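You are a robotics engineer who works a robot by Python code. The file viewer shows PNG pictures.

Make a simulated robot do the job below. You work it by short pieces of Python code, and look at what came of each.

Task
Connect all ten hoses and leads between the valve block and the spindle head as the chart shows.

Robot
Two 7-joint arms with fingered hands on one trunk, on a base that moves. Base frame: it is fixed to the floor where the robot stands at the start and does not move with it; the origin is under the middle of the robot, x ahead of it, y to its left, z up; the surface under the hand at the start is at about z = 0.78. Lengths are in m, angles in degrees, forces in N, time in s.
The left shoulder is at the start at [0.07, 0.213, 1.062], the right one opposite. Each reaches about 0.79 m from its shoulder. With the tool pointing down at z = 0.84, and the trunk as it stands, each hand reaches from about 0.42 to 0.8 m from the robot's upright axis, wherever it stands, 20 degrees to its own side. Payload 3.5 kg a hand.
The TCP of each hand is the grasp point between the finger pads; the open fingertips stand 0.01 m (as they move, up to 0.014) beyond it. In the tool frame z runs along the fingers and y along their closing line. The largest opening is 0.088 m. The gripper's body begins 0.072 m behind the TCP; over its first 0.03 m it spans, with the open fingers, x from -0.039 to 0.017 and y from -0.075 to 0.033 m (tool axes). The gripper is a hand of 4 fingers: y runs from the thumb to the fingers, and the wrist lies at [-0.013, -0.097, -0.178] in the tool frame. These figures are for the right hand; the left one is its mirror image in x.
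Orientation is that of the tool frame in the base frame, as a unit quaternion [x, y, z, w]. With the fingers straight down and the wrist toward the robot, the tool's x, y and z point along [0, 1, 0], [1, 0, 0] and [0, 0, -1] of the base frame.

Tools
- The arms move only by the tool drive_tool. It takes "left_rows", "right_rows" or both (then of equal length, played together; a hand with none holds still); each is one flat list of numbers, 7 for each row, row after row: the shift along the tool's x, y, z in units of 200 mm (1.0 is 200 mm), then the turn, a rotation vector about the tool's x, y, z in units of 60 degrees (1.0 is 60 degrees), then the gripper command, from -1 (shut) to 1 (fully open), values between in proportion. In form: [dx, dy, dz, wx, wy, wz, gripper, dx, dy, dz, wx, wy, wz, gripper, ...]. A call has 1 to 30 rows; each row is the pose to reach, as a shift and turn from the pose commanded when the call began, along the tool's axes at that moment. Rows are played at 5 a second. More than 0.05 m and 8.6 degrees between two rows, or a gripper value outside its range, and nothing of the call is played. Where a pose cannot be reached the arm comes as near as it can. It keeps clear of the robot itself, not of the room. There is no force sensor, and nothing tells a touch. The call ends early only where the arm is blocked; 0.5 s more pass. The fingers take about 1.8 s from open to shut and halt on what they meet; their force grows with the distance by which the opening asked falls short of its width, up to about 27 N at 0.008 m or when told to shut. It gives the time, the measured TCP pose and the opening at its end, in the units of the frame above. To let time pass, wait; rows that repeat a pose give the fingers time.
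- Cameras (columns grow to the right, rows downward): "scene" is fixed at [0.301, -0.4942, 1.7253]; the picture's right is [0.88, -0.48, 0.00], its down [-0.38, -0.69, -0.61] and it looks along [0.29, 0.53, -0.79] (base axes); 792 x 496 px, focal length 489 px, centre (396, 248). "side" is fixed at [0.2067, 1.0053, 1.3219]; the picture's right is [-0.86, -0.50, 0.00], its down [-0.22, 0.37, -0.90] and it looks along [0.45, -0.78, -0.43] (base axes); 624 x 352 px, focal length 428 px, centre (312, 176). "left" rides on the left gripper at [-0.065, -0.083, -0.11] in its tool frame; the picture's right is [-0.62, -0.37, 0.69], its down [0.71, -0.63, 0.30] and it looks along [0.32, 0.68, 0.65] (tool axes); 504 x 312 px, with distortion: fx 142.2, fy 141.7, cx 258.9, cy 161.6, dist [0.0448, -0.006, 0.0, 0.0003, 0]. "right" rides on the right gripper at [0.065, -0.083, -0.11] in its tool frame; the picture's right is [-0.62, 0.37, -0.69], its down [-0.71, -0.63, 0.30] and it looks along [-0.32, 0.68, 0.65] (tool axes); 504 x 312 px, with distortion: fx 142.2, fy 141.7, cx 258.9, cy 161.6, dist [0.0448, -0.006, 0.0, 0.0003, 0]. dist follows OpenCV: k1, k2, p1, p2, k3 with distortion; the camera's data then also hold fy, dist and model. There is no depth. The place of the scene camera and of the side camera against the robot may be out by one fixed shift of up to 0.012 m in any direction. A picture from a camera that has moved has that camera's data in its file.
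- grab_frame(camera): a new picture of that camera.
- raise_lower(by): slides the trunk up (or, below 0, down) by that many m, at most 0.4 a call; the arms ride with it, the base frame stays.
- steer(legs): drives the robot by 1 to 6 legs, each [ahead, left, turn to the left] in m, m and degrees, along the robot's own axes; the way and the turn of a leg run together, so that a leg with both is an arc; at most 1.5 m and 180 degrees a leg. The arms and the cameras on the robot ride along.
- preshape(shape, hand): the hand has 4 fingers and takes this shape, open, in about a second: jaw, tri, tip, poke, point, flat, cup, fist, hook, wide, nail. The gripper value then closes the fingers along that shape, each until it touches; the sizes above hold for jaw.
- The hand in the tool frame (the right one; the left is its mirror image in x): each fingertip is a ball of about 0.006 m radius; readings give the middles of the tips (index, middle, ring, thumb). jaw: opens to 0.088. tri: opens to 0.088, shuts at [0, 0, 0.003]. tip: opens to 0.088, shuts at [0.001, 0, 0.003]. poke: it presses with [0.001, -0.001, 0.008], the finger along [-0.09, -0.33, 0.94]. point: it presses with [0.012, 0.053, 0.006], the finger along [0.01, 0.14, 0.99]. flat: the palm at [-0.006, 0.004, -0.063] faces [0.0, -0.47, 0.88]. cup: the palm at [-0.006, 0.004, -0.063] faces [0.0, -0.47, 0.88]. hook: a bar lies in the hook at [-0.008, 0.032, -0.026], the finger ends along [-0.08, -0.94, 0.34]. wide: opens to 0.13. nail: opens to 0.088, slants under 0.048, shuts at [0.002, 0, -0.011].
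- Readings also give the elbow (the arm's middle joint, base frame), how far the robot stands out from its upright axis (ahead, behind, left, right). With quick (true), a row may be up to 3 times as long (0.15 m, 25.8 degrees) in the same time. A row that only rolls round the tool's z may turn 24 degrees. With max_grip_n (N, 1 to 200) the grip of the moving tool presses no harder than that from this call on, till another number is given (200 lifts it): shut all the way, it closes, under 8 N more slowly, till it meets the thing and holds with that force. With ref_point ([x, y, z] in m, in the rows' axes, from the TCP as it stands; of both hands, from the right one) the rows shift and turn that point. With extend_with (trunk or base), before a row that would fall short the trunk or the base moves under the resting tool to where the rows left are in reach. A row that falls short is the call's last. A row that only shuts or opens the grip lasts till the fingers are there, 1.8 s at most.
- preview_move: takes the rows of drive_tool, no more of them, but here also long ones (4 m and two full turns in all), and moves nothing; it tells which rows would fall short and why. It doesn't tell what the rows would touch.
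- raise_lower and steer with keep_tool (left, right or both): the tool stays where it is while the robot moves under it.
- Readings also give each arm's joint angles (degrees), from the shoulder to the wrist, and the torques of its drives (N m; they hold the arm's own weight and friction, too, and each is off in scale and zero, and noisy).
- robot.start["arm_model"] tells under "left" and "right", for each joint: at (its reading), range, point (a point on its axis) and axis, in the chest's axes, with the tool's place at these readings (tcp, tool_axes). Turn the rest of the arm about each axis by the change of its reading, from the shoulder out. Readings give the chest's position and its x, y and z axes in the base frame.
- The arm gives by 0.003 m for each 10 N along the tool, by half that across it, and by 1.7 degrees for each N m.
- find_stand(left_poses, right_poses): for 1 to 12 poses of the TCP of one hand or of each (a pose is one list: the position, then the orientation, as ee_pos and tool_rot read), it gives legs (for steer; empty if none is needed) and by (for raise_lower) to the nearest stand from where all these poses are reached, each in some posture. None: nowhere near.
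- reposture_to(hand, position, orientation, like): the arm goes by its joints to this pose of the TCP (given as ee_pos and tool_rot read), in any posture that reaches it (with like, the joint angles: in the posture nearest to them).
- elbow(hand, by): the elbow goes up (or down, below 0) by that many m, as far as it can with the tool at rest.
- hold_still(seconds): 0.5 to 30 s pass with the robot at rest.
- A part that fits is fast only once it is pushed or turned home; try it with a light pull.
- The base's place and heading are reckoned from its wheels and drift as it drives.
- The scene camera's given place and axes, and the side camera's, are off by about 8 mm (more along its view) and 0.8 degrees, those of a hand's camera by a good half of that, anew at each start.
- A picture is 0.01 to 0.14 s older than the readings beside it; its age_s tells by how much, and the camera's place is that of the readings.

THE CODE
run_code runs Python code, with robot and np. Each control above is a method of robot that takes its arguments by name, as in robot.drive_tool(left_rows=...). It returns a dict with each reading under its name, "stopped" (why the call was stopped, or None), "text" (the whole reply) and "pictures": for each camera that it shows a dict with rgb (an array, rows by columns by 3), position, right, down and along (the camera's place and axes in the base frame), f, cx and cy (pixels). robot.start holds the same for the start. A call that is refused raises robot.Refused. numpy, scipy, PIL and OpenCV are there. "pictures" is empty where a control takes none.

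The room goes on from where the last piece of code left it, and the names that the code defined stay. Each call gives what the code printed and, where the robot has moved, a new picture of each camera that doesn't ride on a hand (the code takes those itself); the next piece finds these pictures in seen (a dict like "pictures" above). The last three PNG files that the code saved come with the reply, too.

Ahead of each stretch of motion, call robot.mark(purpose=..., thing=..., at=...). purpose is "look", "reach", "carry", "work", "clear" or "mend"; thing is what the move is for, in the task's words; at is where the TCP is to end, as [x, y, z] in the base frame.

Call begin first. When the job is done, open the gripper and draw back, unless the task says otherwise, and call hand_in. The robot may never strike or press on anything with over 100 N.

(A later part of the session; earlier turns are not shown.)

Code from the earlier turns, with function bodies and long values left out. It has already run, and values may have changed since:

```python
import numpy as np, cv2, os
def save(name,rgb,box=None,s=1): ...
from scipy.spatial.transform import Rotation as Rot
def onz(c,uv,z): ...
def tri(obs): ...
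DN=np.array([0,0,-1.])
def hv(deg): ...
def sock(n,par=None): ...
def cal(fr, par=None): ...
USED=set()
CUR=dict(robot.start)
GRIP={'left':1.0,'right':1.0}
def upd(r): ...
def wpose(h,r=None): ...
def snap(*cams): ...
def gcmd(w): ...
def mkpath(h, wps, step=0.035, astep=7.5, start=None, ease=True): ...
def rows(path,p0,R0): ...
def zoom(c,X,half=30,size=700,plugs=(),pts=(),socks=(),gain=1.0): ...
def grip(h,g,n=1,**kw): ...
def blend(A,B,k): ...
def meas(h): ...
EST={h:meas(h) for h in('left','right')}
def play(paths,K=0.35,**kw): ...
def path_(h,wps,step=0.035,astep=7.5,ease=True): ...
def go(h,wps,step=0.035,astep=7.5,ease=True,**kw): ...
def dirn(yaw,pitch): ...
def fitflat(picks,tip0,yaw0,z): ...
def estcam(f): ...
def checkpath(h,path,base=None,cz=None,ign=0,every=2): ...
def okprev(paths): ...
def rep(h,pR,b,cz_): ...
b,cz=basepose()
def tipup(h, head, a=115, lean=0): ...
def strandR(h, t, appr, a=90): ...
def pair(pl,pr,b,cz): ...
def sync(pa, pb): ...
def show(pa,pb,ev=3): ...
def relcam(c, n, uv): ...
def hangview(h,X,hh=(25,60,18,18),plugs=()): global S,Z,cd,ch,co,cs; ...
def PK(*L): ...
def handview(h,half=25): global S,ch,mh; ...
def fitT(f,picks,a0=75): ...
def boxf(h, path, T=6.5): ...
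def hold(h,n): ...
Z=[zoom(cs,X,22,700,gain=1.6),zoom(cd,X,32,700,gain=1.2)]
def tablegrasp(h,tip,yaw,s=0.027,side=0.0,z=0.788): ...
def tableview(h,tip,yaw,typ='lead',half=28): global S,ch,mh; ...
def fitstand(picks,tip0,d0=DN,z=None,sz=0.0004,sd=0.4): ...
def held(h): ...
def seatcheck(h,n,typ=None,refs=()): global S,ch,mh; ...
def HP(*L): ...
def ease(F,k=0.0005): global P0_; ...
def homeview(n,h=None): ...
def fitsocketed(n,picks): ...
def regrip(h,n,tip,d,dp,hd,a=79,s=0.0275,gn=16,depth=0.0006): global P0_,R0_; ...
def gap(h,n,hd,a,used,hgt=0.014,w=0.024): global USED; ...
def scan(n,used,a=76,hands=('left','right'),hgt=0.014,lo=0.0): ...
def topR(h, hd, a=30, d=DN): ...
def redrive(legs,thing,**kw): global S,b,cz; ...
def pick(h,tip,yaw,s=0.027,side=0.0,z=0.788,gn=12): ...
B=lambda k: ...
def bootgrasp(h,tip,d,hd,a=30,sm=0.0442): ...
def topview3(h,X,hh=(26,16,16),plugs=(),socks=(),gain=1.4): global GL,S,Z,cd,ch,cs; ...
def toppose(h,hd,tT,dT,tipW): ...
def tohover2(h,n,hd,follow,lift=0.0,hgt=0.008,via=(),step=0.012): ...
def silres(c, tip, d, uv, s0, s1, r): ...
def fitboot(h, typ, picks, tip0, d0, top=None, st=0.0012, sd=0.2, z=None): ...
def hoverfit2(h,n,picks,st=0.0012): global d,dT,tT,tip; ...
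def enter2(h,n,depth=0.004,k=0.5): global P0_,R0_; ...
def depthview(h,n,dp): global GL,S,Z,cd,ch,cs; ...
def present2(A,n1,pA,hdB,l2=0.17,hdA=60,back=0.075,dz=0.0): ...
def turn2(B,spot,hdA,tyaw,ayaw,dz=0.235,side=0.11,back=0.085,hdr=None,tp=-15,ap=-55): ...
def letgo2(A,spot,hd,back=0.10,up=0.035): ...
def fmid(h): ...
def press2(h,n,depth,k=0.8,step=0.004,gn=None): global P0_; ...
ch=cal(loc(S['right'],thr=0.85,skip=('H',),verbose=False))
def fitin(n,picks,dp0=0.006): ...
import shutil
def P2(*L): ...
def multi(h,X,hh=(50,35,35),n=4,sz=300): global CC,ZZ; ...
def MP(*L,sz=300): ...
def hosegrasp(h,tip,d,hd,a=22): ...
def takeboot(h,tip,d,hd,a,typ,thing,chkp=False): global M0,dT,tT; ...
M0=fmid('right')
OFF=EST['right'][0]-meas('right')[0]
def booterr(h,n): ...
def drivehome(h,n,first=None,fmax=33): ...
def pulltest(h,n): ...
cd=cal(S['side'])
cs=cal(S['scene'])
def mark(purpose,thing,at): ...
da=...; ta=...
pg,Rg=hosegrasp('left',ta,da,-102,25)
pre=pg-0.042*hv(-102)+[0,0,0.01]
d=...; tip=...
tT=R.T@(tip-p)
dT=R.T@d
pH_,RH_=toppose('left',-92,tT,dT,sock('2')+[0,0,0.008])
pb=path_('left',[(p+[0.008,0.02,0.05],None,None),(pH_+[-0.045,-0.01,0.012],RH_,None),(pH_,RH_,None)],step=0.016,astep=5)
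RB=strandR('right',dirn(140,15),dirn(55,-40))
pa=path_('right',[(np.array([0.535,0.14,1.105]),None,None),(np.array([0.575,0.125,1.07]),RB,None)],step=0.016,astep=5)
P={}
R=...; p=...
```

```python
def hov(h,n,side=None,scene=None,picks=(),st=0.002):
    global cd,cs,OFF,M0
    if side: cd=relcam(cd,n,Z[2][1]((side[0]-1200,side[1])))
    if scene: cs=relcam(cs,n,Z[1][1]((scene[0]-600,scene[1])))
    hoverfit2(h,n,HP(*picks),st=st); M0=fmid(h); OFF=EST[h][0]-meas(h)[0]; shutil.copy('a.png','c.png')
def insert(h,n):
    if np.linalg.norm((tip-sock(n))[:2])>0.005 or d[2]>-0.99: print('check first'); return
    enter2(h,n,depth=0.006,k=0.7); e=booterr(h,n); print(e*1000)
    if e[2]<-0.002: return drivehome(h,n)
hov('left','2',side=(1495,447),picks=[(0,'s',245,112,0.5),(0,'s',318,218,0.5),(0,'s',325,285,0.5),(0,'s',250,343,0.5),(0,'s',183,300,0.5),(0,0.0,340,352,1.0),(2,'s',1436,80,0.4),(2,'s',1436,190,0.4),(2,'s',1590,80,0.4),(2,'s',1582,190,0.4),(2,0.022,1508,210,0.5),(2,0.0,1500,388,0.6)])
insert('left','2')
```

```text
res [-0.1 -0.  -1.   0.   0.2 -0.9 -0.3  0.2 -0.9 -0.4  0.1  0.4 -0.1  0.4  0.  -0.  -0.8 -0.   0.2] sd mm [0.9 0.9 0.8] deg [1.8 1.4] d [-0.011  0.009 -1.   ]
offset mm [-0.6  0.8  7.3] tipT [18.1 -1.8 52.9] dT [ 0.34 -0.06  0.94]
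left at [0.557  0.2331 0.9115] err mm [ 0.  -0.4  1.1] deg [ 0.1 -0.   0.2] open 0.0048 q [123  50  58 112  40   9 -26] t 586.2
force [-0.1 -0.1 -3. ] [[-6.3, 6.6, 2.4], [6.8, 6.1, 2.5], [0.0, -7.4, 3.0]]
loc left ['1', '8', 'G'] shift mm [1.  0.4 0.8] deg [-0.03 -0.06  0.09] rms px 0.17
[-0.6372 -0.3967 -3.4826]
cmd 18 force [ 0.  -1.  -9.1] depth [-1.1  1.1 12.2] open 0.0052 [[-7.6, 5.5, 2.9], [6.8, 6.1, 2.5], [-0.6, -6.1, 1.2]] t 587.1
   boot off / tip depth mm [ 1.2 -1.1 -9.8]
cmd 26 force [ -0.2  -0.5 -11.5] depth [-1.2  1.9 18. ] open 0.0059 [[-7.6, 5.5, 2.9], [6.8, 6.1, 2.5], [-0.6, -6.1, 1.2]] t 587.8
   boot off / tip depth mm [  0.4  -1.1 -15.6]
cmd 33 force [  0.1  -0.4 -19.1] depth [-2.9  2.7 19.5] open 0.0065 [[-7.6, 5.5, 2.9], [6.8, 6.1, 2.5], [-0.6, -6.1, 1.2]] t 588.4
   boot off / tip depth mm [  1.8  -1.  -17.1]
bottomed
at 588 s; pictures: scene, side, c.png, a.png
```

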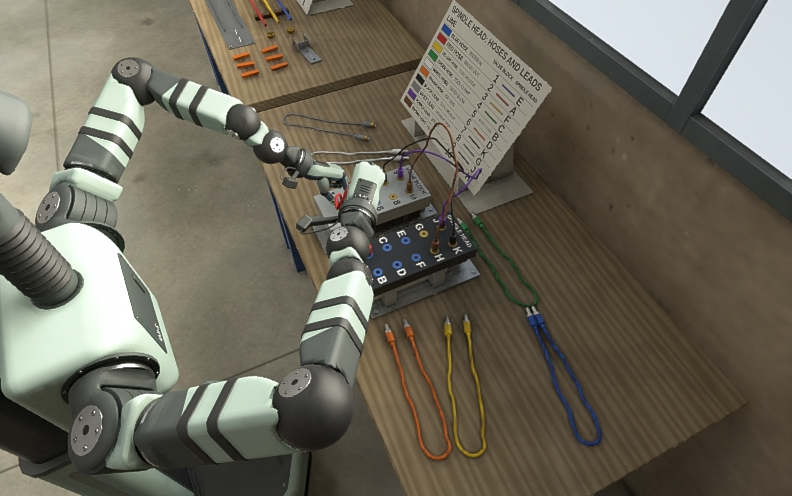

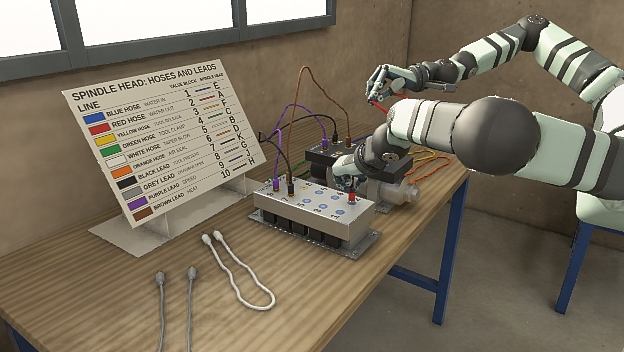

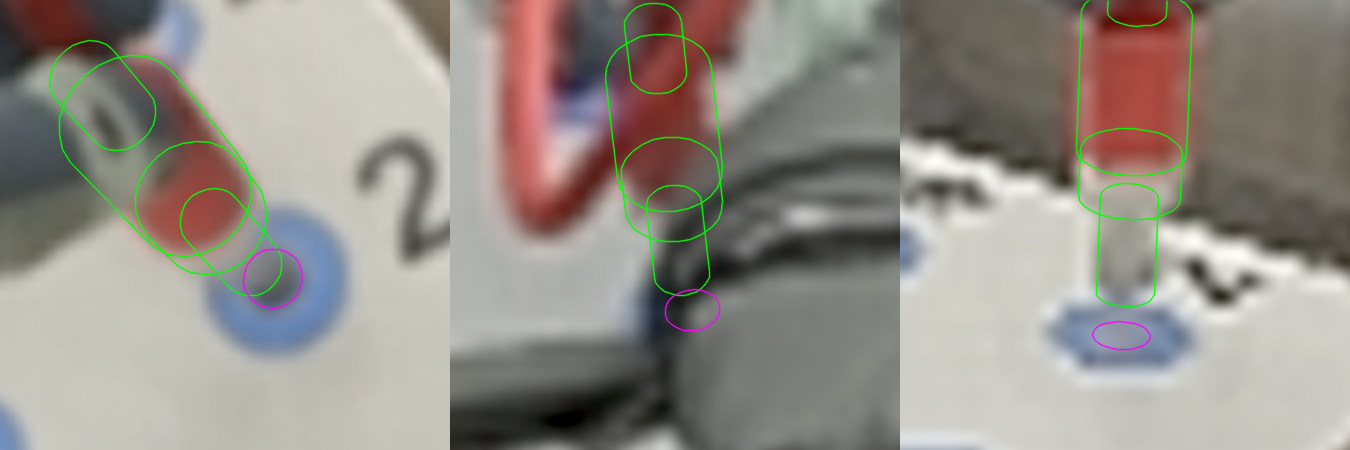

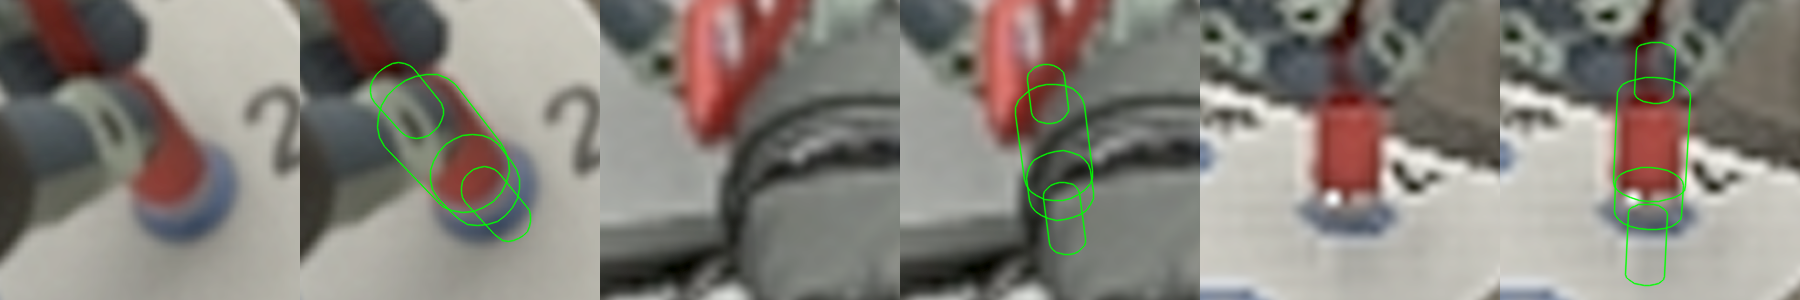

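```python
pulltest('left','2')
Xr=onz(cd,np.array([[176,272.]]),0.788)[0]; print(Xr); z1=zoom(cd,Xr,32,700,gain=1.3); z2=zoom(cs,Xr,20,700,gain=1.3); save('b.png',np.hstack([z1[0],z2[0]]))
```

```text
cmd 12 force [-0.1  0.7  4. ] depth [-1.5  0.9 15.7] open 0.0049 [[-7.6, 5.5, 2.9], [7.6, 6.8, 3.3], [-0.6, -6.1, 1.2]] t 589.2
[  0.5188   0.9313 -13.5617]
[0.7877 0.5476 0.788 ]
at 589 s; pictures: scene, side, a.png, b.png
```

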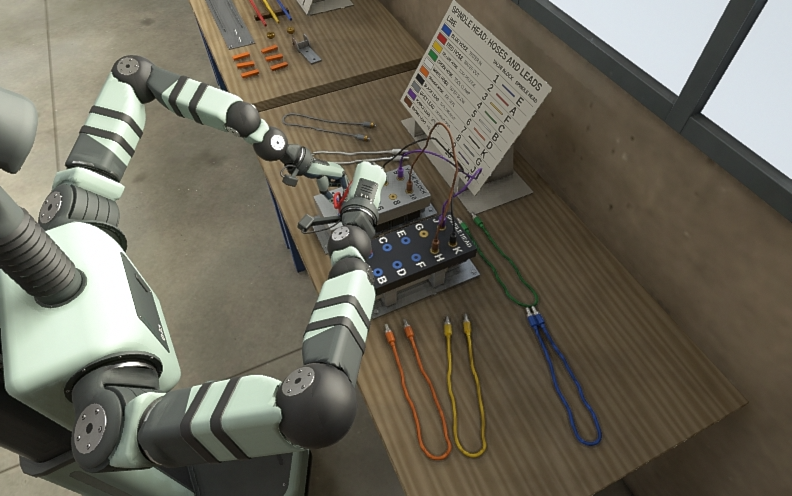

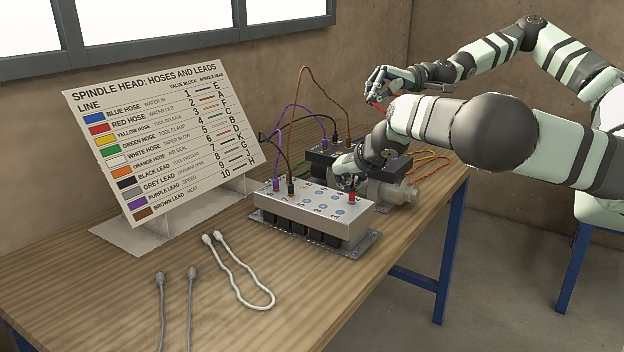

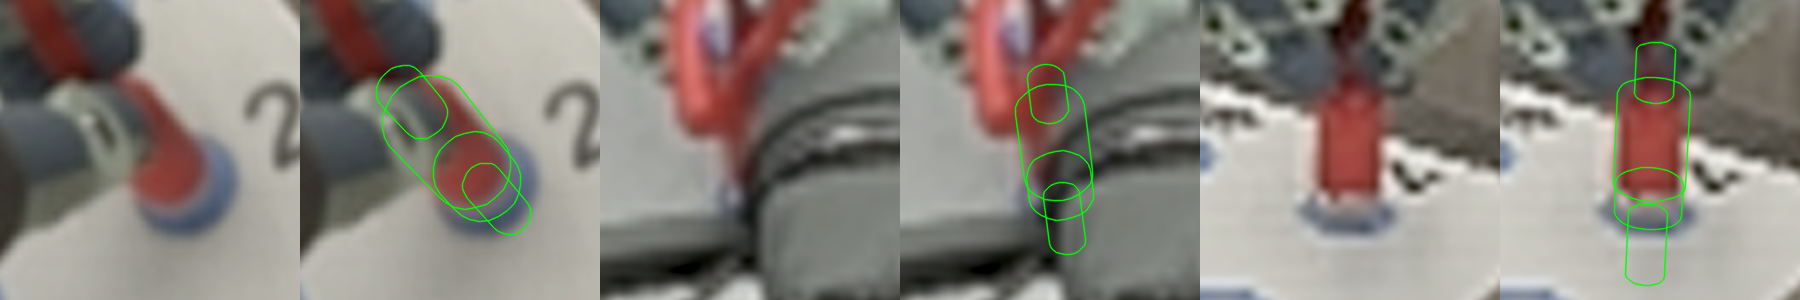

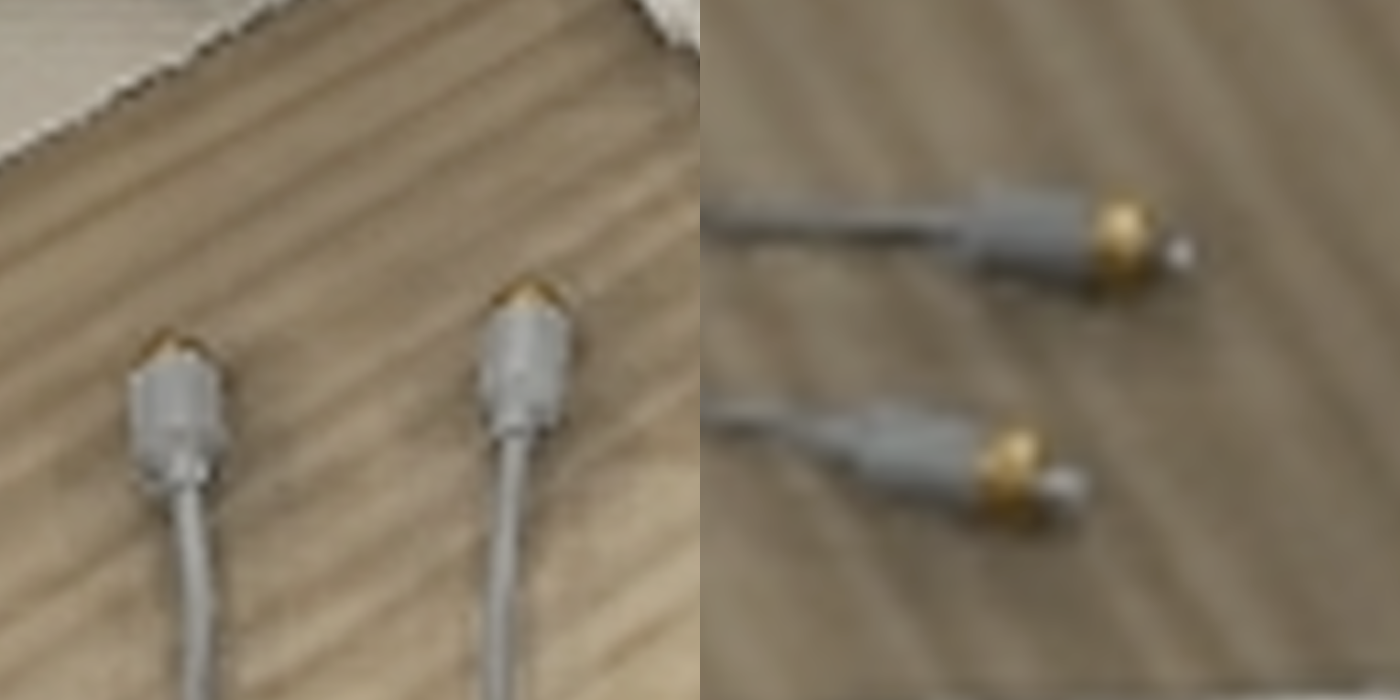

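```python
USED.add('2')
tg1,yg1=fitflat(P2((1,0.0,1090,492,0.6),(1,0.016,980,468,0.5),(1,0.038,878,445,0.8),(0,0.038,520,405,0.6),(0,0.016,528,333,0.7),(0,None,512,440,0.5)),Xr,-50,0.788)
for bb in ((0.10,0.075,0),(0.12,0.075,0),(0.12,0.11,0)): print(bb,rep('left',tablegrasp('left',tg1,yg1,0.027),np.array(bb),cz))
pL,RL=EST['left']; pR,RR=EST['right']
mark('clear','red hose',pL+[0.02,0.14,0.1]); grip('left',gcmd(0.024))
pgG,RgG=tablegrasp('left',tg1,yg1,0.027)
pb=path_('left',[(pL+[0.0,0.02,0.012],RL,None),(pL+[0.01,0.10,0.05],None,None),(np.array([0.63,0.47,0.95]),RgG,gcmd(0.026))],step=0.028)
pa=hold('right',5)+path_('right',[(np.array([0.49,0.125,1.05]),None,None),(np.array([0.42,0.13,0.97]),RR,None)],step=0.022)
P={'left':pb,'right':pa}; show(pb,pa,3); checkpath('left',pb,ign=11); checkpath('right',pa,ign=3)
if okprev(P):
    play(P); grip('right',gcmd(0.035)); p,R=EST['right']; go('right',[(p-0.035*R[:,2],R,None),(p-0.06*R[:,2]+[0.0,-0.05,0.06],R,None)],step=0.025)
```

```text
flat [  0.7758   0.5152 -49.3849] [-0.7  0.3  1.5  0.6 -0.5 -0.1 -0.4  0.8 -0.2  0.1  0.4]
(0.1, 0.075, 0) m45 0.032 th2/table
(0.12, 0.075, 0) m47 0.032 th2/table
(0.12, 0.11, 0) m45 0.032 th2/table
left open 0.0236 tips [[-0.0064, 0.0179, 0.0034], [0.0004, -0.018, 0.0028]] t 590.3
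0 [0.556 0.244 0.91 ] [0.575 0.124 1.07 ] d 0.201 L m32 e0.000 R m37 e0.000 gap 0.124 cam/th
3 [0.561 0.306 0.946] [0.575 0.124 1.07 ] d 0.220 L m37 e0.000 R m37 e0.000 gap 0.163 cam/idx
6 [0.576 0.372 0.955] [0.55  0.124 1.068] d 0.274 L m34 e0.000 R m31 e0.000 gap 0.169 cam/idx
9 [0.603 0.431 0.953] [0.49  0.125 1.05 ] d 0.340 L m30 e0.000 R m17 e0.000 gap 0.180 cam/idx
12 [0.63 0.47 0.95] [0.443 0.127 1.01 ] d 0.395 L m35 e0.000 R m7 e0.000 gap 0.226 j5/idx1
15 [0.63 0.47 0.95] [0.42 0.13 0.97] d 0.400 L m35 e0.000 R m4 e0.000 gap 0.249 j5/idx1
left rows 13 min margin 21 ikerr 0.000 closest 0.036 ('th2', '2', 0)
right rows 16 min margin 5 ikerr 0.000 closest 0.085 ('th1', 'A', 6)
left at [0.6307 0.4692 0.9488] err mm [ 0.7 -0.8 -1.2] deg [-0.3 -0.1 -0.2] open 0.0258 q [126  36  46  69  67   0 -21] t 593.7
right at [0.4196 0.1286 0.9702] err mm [-0.4 -1.4  0.2] deg [-0.1 -0.  -0.1] open 0.0 q [104  38  52 140 -39  43 -93] t 593.7
right open 0.0354 tips [[0.0077, 0.0238, 0.003], [0.0006, -0.0257, 0.0023]] t 594.9
right at [0.4095 0.1092 0.987 ] err mm [ 11.7  71.2 -80.3] deg [-0.1 -0.  -0.1] open 0.036 q [110  42  49 144 -37  42 -90] t 596.1
at 596 s; pictures: scene, side
```

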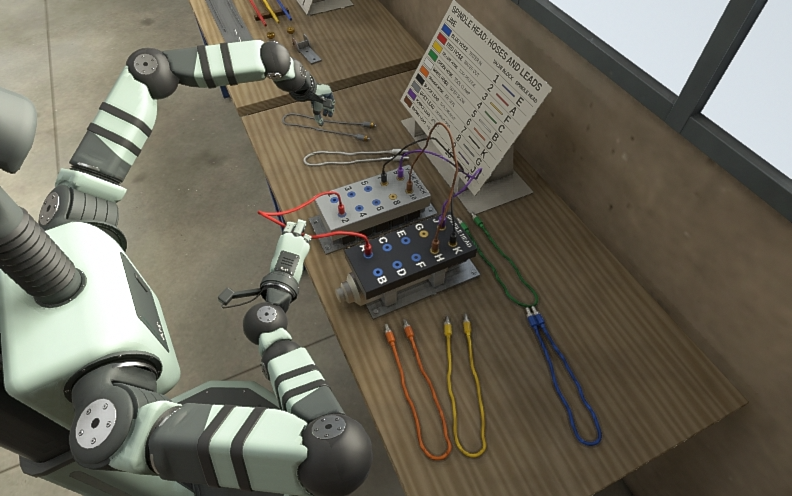

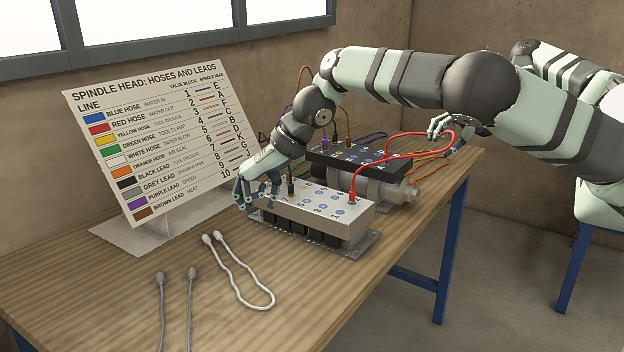

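```python
print(CUR['text'][:500] if 'text' in CUR else CUR.keys())
def play(paths,K=0.35,**kw):
    n=max(len(p) for p in paths.values()); paths={h:p+[p[-1]]*(n-len(p)) for h,p in paths.items()}
    k=int(np.ceil(n/30)); m=int(np.ceil(n/k)); bad=False
    for i in range(0,n,m):
        r=upd(robot.drive_tool(**{h+'_rows':rows(p[i:i+m],*EST[h]) for h,p in paths.items()},**kw))
        for h,p in paths.items(): EST[h]=p[min(i+m,n)-1][:2]; GRIP[h]=p[min(i+m,n)-1][2]
        bad=bool(r.get('stopped')) or any(np.linalg.norm(wpose(h)[0]-EST[h][0])>0.02 for h in paths)
        if bad: print('SHORT/STOPPED',r['text'][:500]); break
    for h,p in paths.items():
        pm,Rm=meas(h); print(h,'at',pm,'err mm',((pm-p[-1][0])*1000).round(1),'deg',np.degrees(Rot.from_matrix(Rm@p[-1][1].T).as_rotvec()).round(1),'open',CUR[h+'_opening'],'q',np.round(CUR[h+'_joint angles']).astype(int),'t',CUR['time_s'])
        EST[h]=(pm,Rm) if bad else blend(EST[h],(pm,Rm),K)
    return r
EST['right']=meas('right'); S=snap(); X=EST['right'][0]
save('a.png',np.hstack([zoom(estcam(S['right']),X,90,600,gain=1.4)[0],zoom(cal(S['side']),X,40,600,gain=1.3)[0],zoom(cal(S['scene']),X,45,600,gain=1.3)[0]]))
```

```text
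time_s: 596.1
left_ee_pos: [0.6306, 0.4682, 0.9489]
left_tool_rot: [0.419, 0.908, -0.002, 0.001]
left_opening: 0.0258
left_shape: tri
left_fingertips: [[-0.0067, 0.0188, 0.0027], [0.0066, 0.019, 0.0043], [0.0204, -0.0065, -0.0466], [0.0006, -0.0195, 0.002]]
left_joint angles: [126.3, 35.9, 46.4, 69.0, 67.1, 0.3, -20.6]
left_joint torques: [10.98, -3.71, 4.37, -3.95, -0.32, 0.38, 0.07]
left_elbow: [0.2924, 0.4439, 1.1966]
right_ee_pos: [0.4093, 0.1088, 0.9872]
right_tool_rot: [0.36, 0.825, 0.434,
at 596 s; pictures: a.png
```

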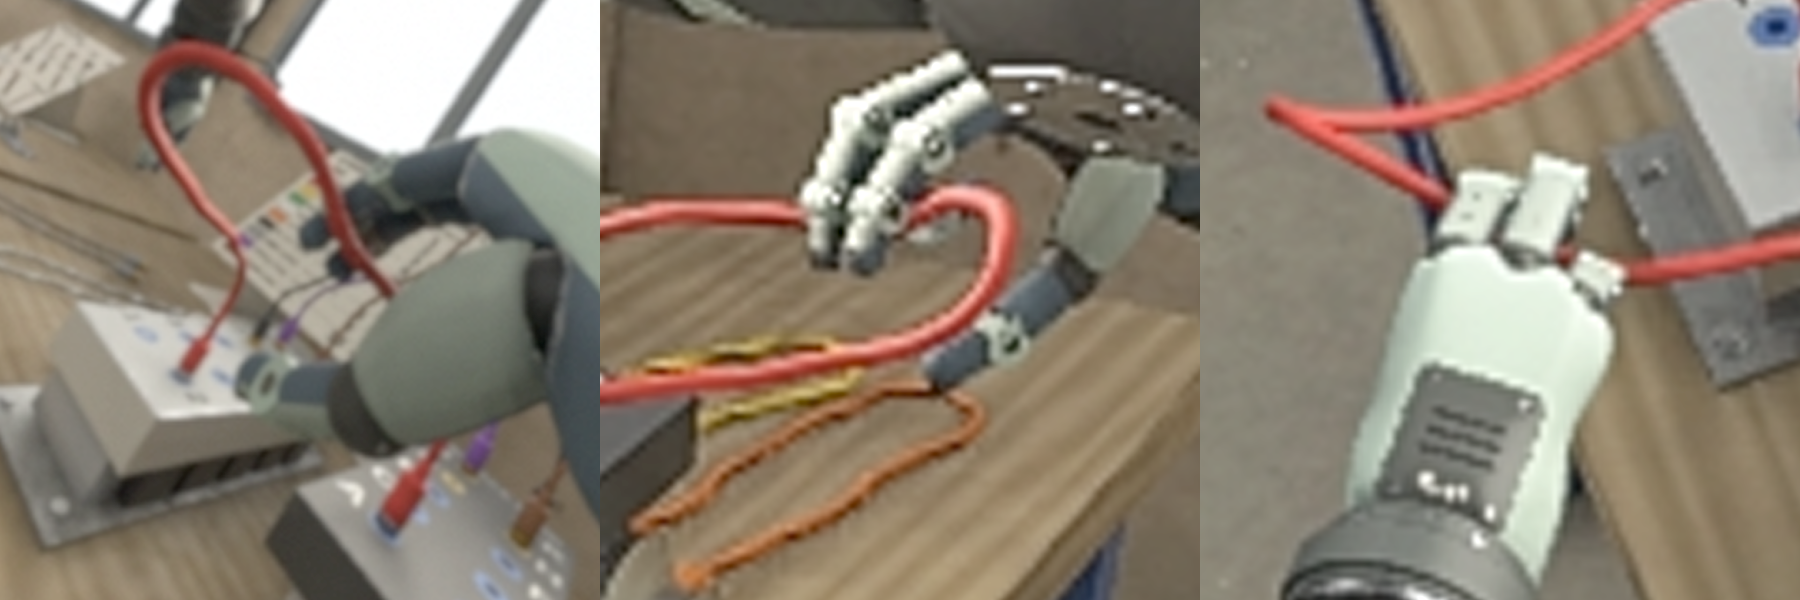

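```python
p,R=EST['right']; RW=topR('right',45,25)
pa=path_('right',[(p+[0.012,-0.005,0.035],R,None),(p+[0.05,-0.07,0.085],blend((p,R),(p,RW),0.3)[1],None),(np.array([0.50,-0.09,1.04]),RW,gcmd(0.028))],step=0.028); checkpath('right',pa)
if okprev({'right':pa}):
    mark('clear','red hose',pa[-1][0]); play({'right':pa})
    redrive([[0.10,0,0]],'grey lead')
    hovp=pgG+[0,0,0.045]; pb=path_('left',[(hovp+[-0.01,-0.01,0.04],RgG,None),(hovp,RgG,gcmd(0.026))],step=0.03)
    if okprev({'left':pb}):
        mark('reach','grey lead',pgG); play({'left':pb}); tableview('left',tg1,yg1,'lead',half=30)
```

```text
right rows 15 min margin 0 ikerr 0.000 closest 0.107 ('th', 'nose', 0)
right at [ 0.5017 -0.0889  1.0387] err mm [ 1.7  1.1 -1.3] deg [0.4 0.2 0.4] open 0.0282 q [155  28  53 122  68  -4  47] t 599.5
[0.1129, 0.0751, -0.4] [0.1133, 0.0729, 1.0631] 601.2
left []
right [('D', [0.4, -1.9]), ('E', [0.2, -2.3]), ('F', [0.3, -1.9]), ('G', [0.0, -2.3])]
(np.float64(0.11000403645370009), np.float64(0.07421504413774324), np.float64(0.011201542850721002)) 1.0631 [-0.0002  0.0012  0.    ]
left at [0.7575 0.5351 0.8327] err mm [-0.7 -0.5 -0.3] deg [ 0.  -0.1 -0.2] open 0.0258 q [109  36  41  54  49  -1 -26] t 603.0
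at 603 s; pictures: scene, side, a.png
```

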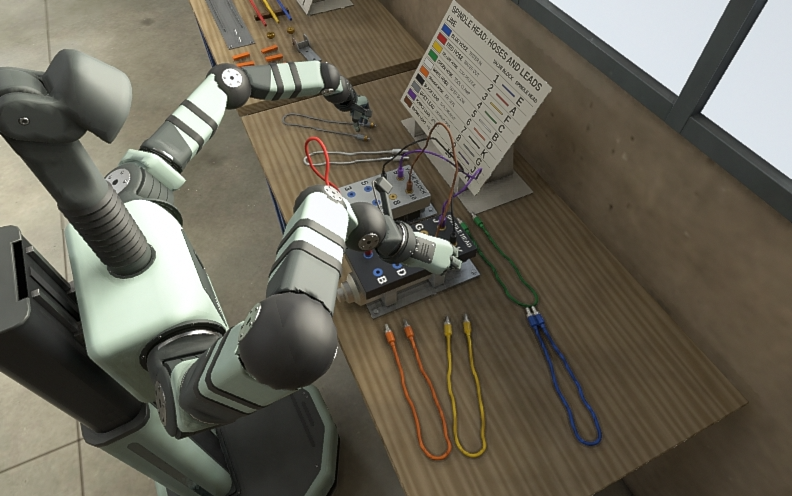

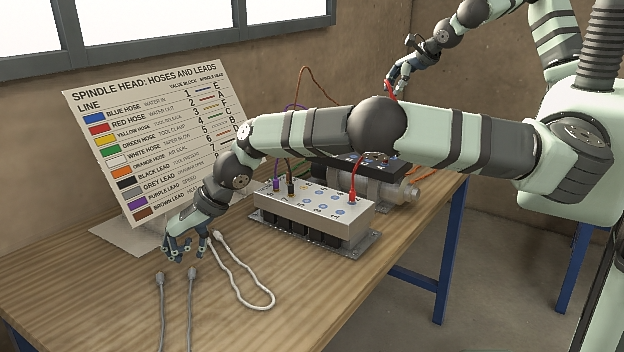

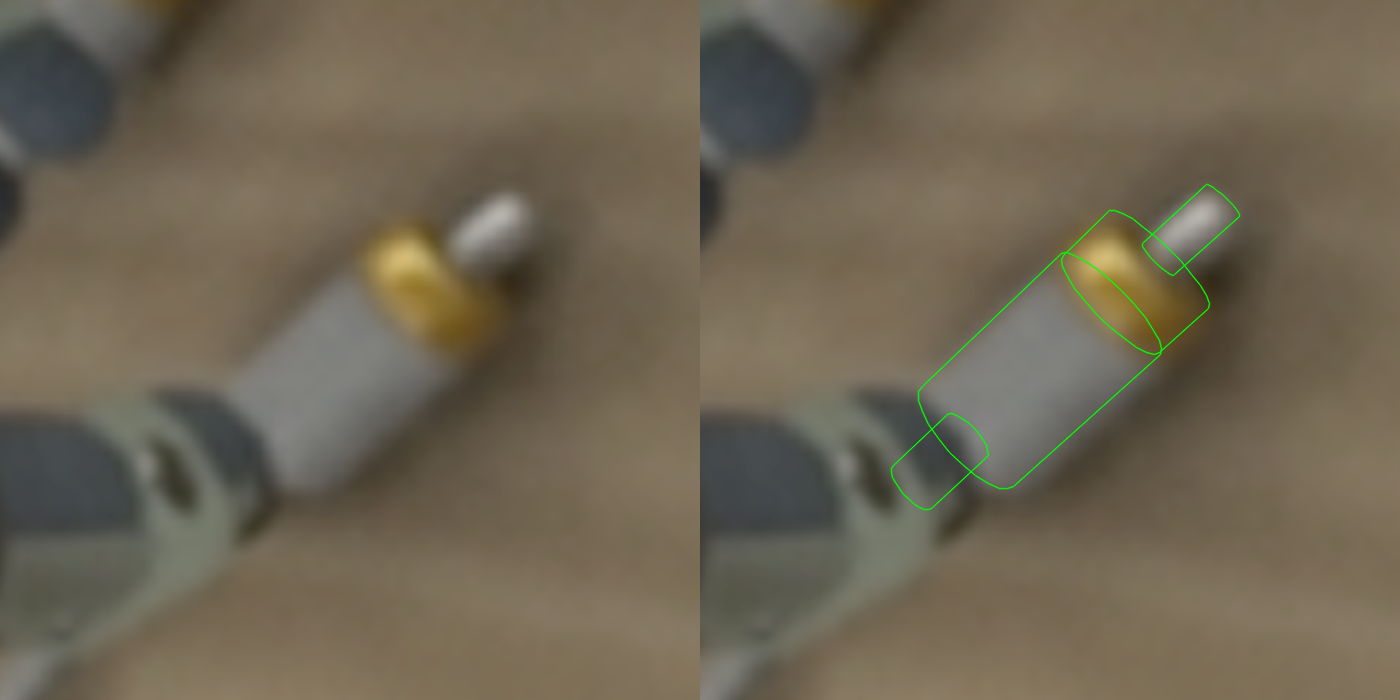

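```python
tg1,yg1=fitflat([(ch,0.0,mh((522,203)),0.5),(ch,0.016,mh((403,312)),0.5),(ch,0.038,mh((268,440)),0.7)],tg1,yg1,0.788)
pick('left',tg1,yg1,0.027,0.0,z=0.7865,gn=12); print(meas('left')[0])
```

```text
flat [  0.7753   0.5155 -49.1109] [-0.5  0.4  0.8 -0.5 -0.4  0.2]
left at [0.7572 0.5355 0.7898] err mm [-0.3 -0.4  3.3] deg [-0.1 -0.3  0.2] open 0.0266 q [103  36  41  52  44   0 -24] t 604.3
force [-1.6 -0.8 -2.6]
left open 0.0112 tips [[-0.0077, 0.0102, 0.0024], [-0.0002, -0.0162, 0.0029]] t 605.2
[[-0.0077, 0.0102, 0.0024], [0.0071, 0.0085, 0.0041], [0.0204, -0.0065, -0.0466], [-0.0002, -0.0162, 0.0029]]
[0.7565 0.5345 0.791 ]
at 605 s; pictures: scene, side, a.png
```

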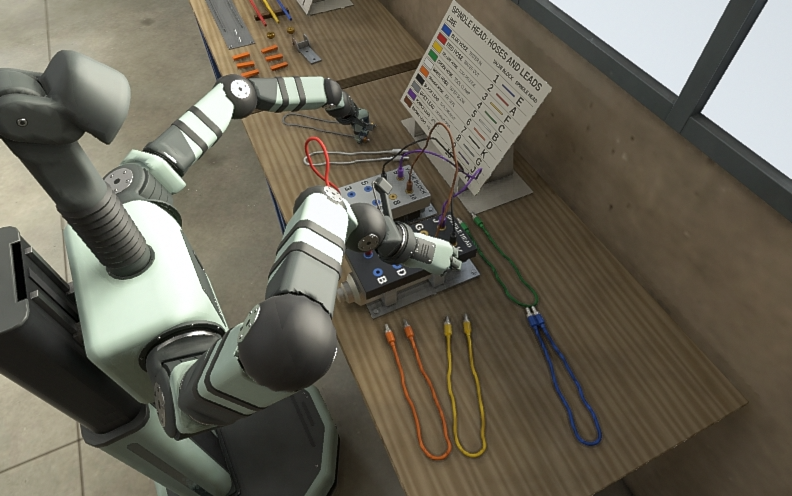

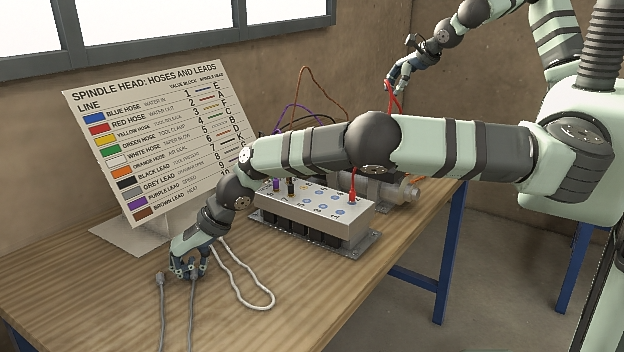

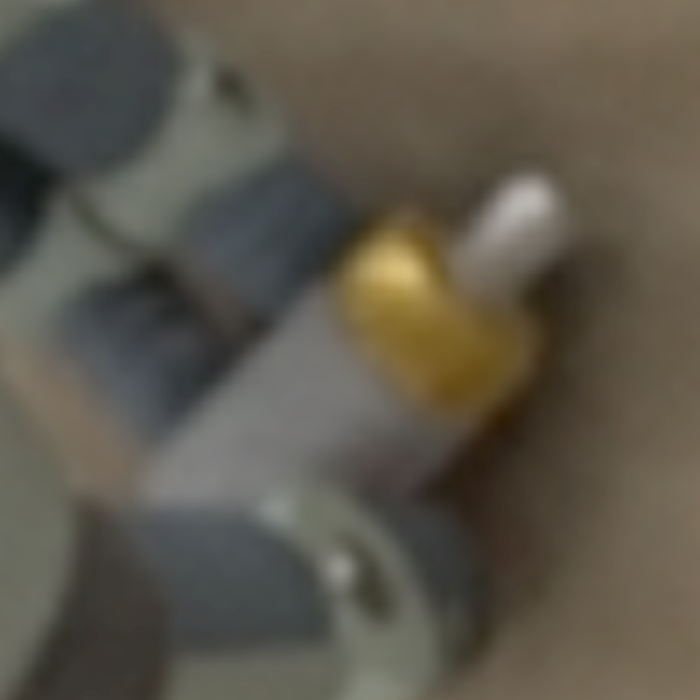

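```python
def gapf(h): T=np.array(CUR[h+'_fingertips']); return round(((T[0,1]+T[1,1])/2-T[3,1])*1000,1)
tT,dT=fitT(S['left'],[(0.0,mh((540,192)),0.5),(0.016,mh((398,362)),0.5)],a0=88)
p,R=EST['left']; R3=tipup('left',-15,100); R4=tipup('left',-25,92)
wp=[(p+[-0.004,0.004,0.04],blend((p,R),(p,R3),0.08)[1],None),(np.array([0.725,0.575,0.98]),blend((p,R),(p,R3),0.65)[1],None),(np.array([0.70,0.60,1.15]),R3,None),(np.array([0.69,0.585,1.33]),R4,None)]
pb=hold('left',2)+path_('left',wp,step=0.032,astep=7); checkpath('left',pb,ign=11)
if okprev({'left':pb}):
    mark('carry','grey lead',wp[-1][0]); play({'left':pb}); print(CUR['left_fingertips'],gapf('left')); handview('left')
```

```text
res [ 1.1 -0.3  0.4 -0.2  0.5 -0.1 -0.8] tipT [-25.4  -1.8   4. ] a 91 side 4 beyond [-1.8 -0.2 -1.4] s [16.8 31.7 26.1]
left rows 23 min margin 33 ikerr 0.000 closest 0.030 ('th2', 'table', 0)
left at [0.6881 0.5863 1.3305] err mm [-1.9  1.3  0.5] deg [ 0.1 -0.2 -0.2] open 0.006 q [150  69  72  73  46   9   6] t 610.5
[[-0.0072, 0.0077, 0.0038], [0.0093, 0.007, 0.0034], [0.021, -0.0033, -0.0549], [0.0006, -0.0135, 0.0028]] 20.8
at 611 s; pictures: scene, side, a.png
```

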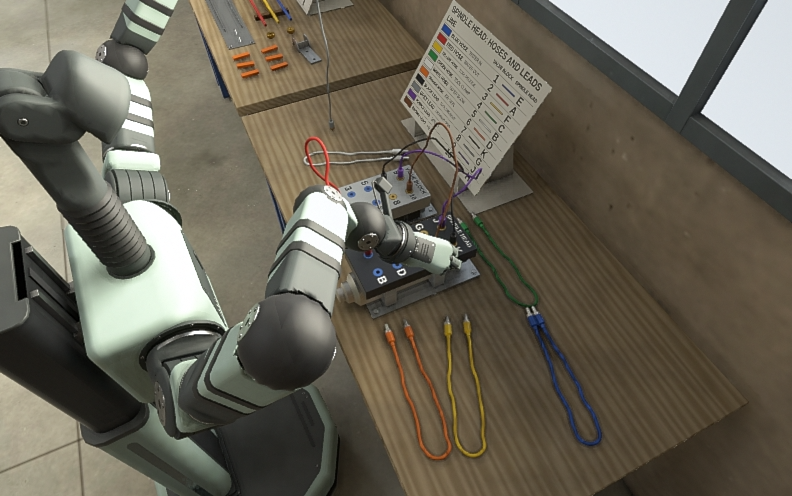

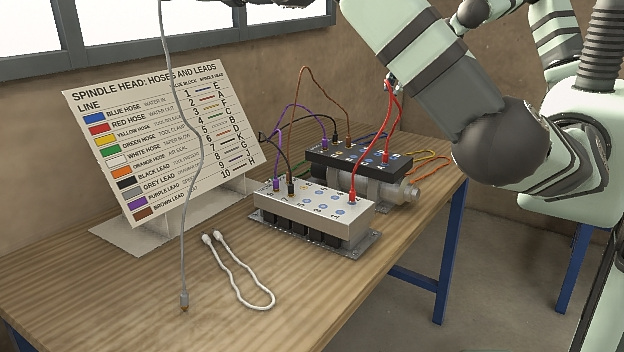

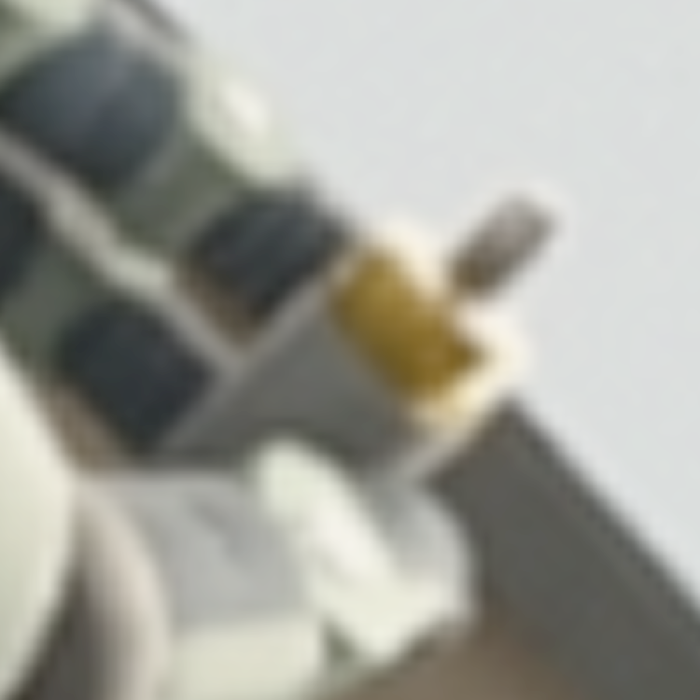

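```python
spot=(sock('C')+sock('D')+sock('E')+sock('F'))/4
S=snap(); ta,_=tri([(cal(S['side']),np.array([184.,311])),(cal(S['scene']),np.array([332.,130]))]); print(ta,ta-EST['left'][0])
wp=[(np.array([0.665,0.55,1.41]),tipup('left',-30,92),None),(np.array([0.63,0.36,1.475]),tipup('left',-52,92),None),(spot+[0.015,0.012,0.592],tipup('left',-72,92),None)]
pb=boxf('left',path_('left',wp,step=0.028,astep=7)); checkpath('left',pb,ign=11)
if okprev({'left':pb}):
    mark('carry','grey lead',wp[-1][0]); play({'left':pb}); print(CUR['left_fingertips'],gapf('left'))
    multi('right',spot+[0,0,0.06],n=5)
```

```text
[0.7008 0.6128 0.781 ] [ 0.0115  0.0273 -0.5492]
left rows 30 min margin 17 ikerr 0.000 closest 0.311 ('th2', 'chart', 0)
left at [0.6251 0.0546 1.4891] err mm [-0.8 -0.6  0.6] deg [0.  0.2 0.3] open 0.0061 q [150  18  92  59  50  -9  33] t 618.2
[[-0.006, 0.0069, 0.0031], [0.0067, 0.0072, 0.0024], [0.021, -0.0033, -0.0549], [0.0006, -0.0135, 0.0028]] 20.5
at 618 s; pictures: scene, side, a.png
```

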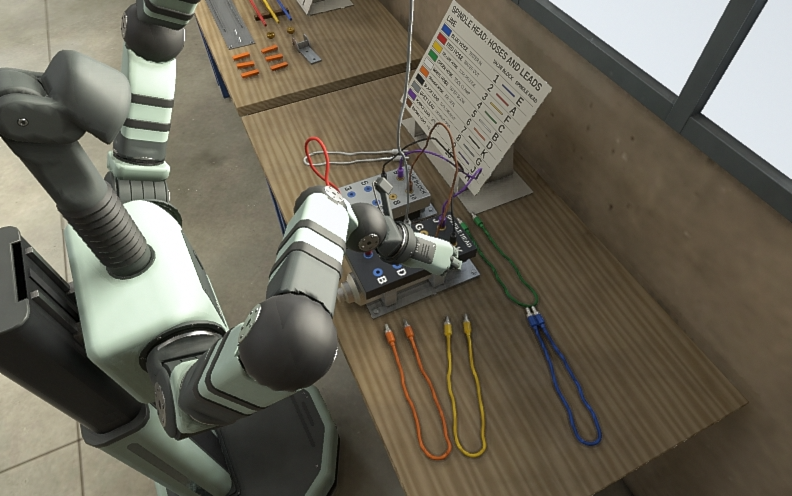

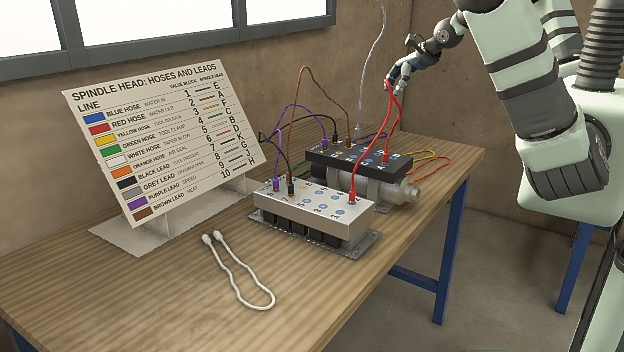

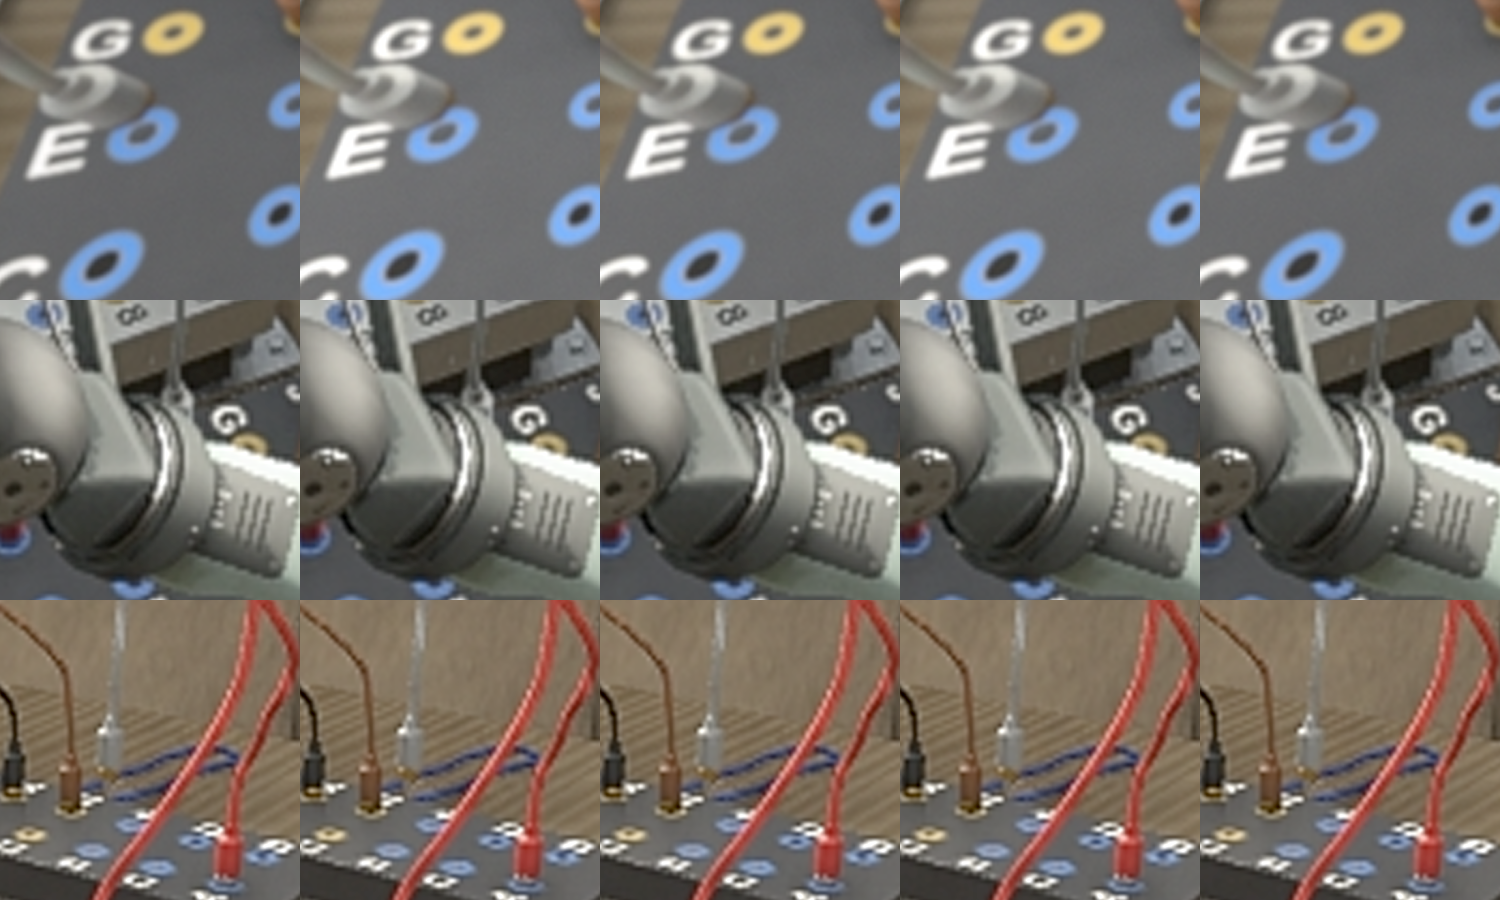

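```python
ta,da=fitstand(MP((0,0.038,77,95,0.8),(0,0.016,128,97,1.2),(1,0.038,178,403,0.8),(2,0.038,112,735,0.6),(2,0.016,110,768,0.6)),spot+[0,0,0.05])
def lower(B,A,ta,spot,hd,a,typ,thing,back=0.055,extra=0.0012,via=()):
    pB,RB=EST[B]; pe=pB+spot-ta-[0,0,extra]
    pb=boxf(B,path_(B,[(pe+[0,0,0.010],None,None)],step=0.012,ease=False))
    pb+=mkpath(B,[(pe,None,None)],step=0.002,start=pb[-1][:2],ease=False)
    pg,Rg=bootgrasp(A,spot,DN,hd,a,sm=0.0442 if typ=='lead' else 0.0492); pre=pg-back*hv(hd)+[0,0,0.015]
    pa=path_(A,list(via)+[(pre,Rg,gcmd(0.028))],step=0.02)
    P={B:pb,A:hold(A,max(0,len(pb)-len(pa)))+pa}; checkpath(A,pa,ign=3); PP={B:(pe,RB),A:(pg,Rg)}; print(pair(PP['left'],PP['right'],b,cz)[0])
    if okprev(P):
        mark('reach',thing,pre); play(P); hangview(A,spot+[0,0,0.025],hh=(32,60,20,20))
lower('left','right',ta,spot+[0.003,0,0],55,22,'lead','boot of the grey plug')
```

```text
res [ 0.   0.3 -0.1  0.3  0.9 -1.3 -0.7 -0.4 -0.1 -0.9 -0.4] sd mm [1.7 1.5 1. ] deg [2.7 3. ] tip [0.6347 0.0523 0.9308] d [ 0.114 -0.14  -0.984] lean 10
right rows 8 min margin 15 ikerr 0.000 closest 0.049 ('th1', 'A', 7)
L m22 e0.000 R m24 e0.000 gap 0.226 flange/j5
left at [0.6042 0.0456 1.4544] err mm [-0.7 -0.2  1.3] deg [0.  0.  0.1] open 0.005 q [149  24  95  76  50  -1  40] t 621.5
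right at [ 0.5806 -0.0034  0.9613] err mm [-1.1 -0.6  0.1] deg [ 0.1 -0.1  0. ] open 0.0282 q [146  14  56 126  63   5  58] t 621.5
loc right ['B', 'C', 'D', 'E', 'F', 'G'] shift mm [-0.1 -0.4 -0.7] deg [-0.01  0.01 -0.01] rms px 0.06
at 622 s; pictures: scene, side, a.png
```

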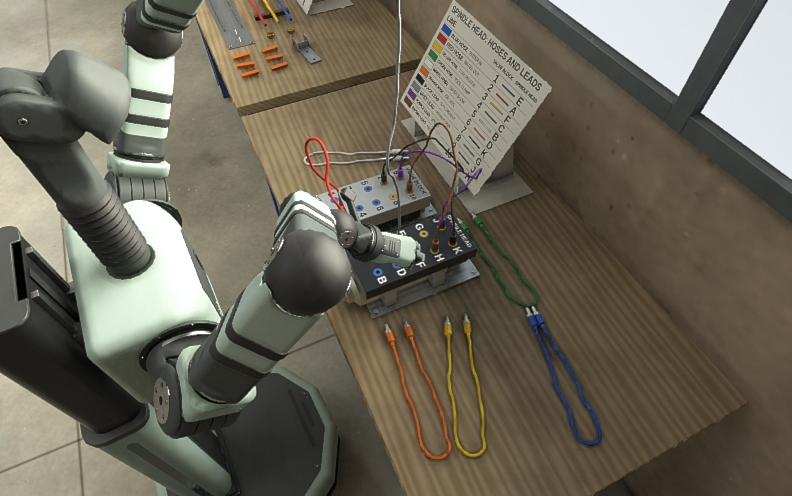

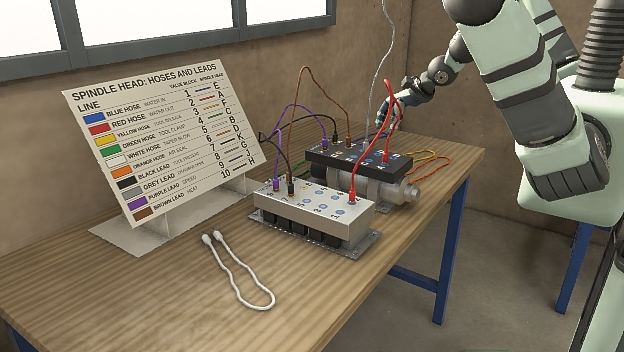

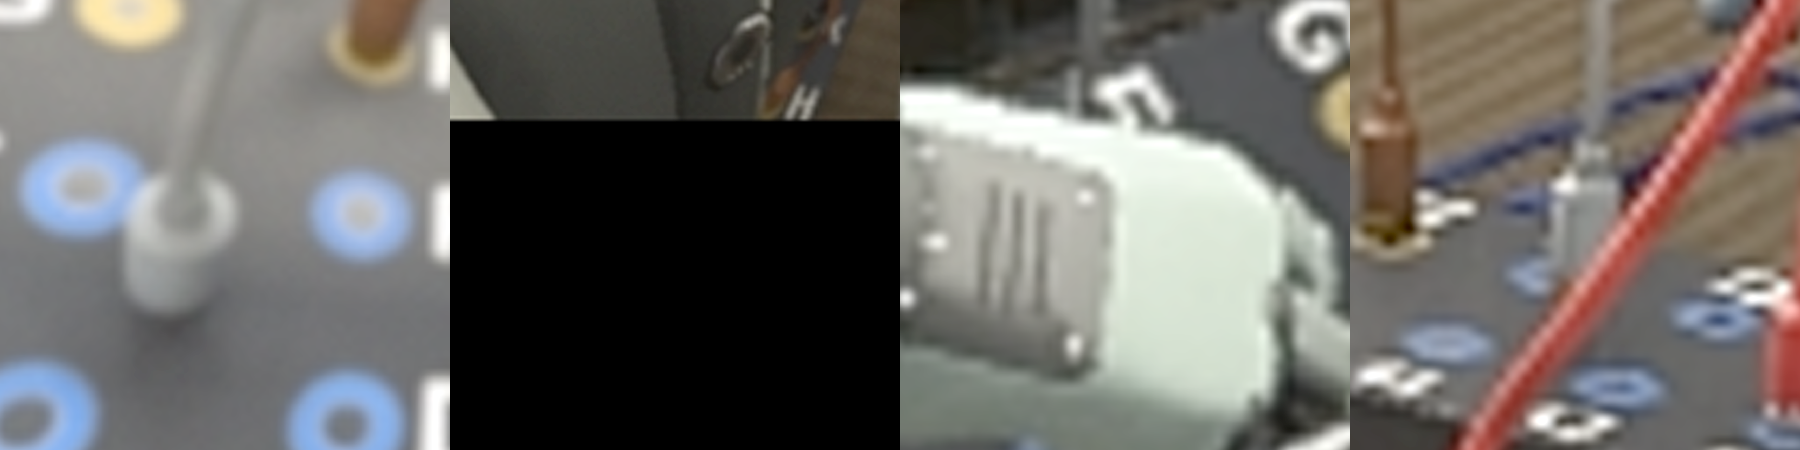

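```python
def standfit(h,picks,X,typ,**kw):
    global tip,d
    tip,d=fitstand(PK(*picks),X,**kw); f=snap(h,'side'); cc=[(ch,32),(cd,20),(ch|{'rgb':f[h]['rgb']},32),(cal(f['side']),20)]
    save('b.png',np.hstack([zoom(c,X+[0,0,0.025],k,300,gain=1.4,plugs=[(tip,d,typ)])[0] for c,k in cc]))
standfit('right',[(0,0.038,183,214,0.4),(0,0.016,168,280,0.7),(0,0.047,187,180,0.8),(3,0.038,1587,185,0.5),(3,0.047,1593,150,0.6),(3,None,1582,250,0.6)],spot,'lead',z=spot[2]+0.001,sz=0.002)
```

```text
res [-0.1 -0.2 -0.1  0.1 -0.1  0.3  0.5  0.1  0.1 -0.6 -0.4 -0.4] sd mm [1.4 1.2 0.9] deg [2.  1.9] tip [0.6077 0.0519 0.8972] d [-0.036  0.032 -0.999] lean 3
at 622 s; pictures: b.png
```

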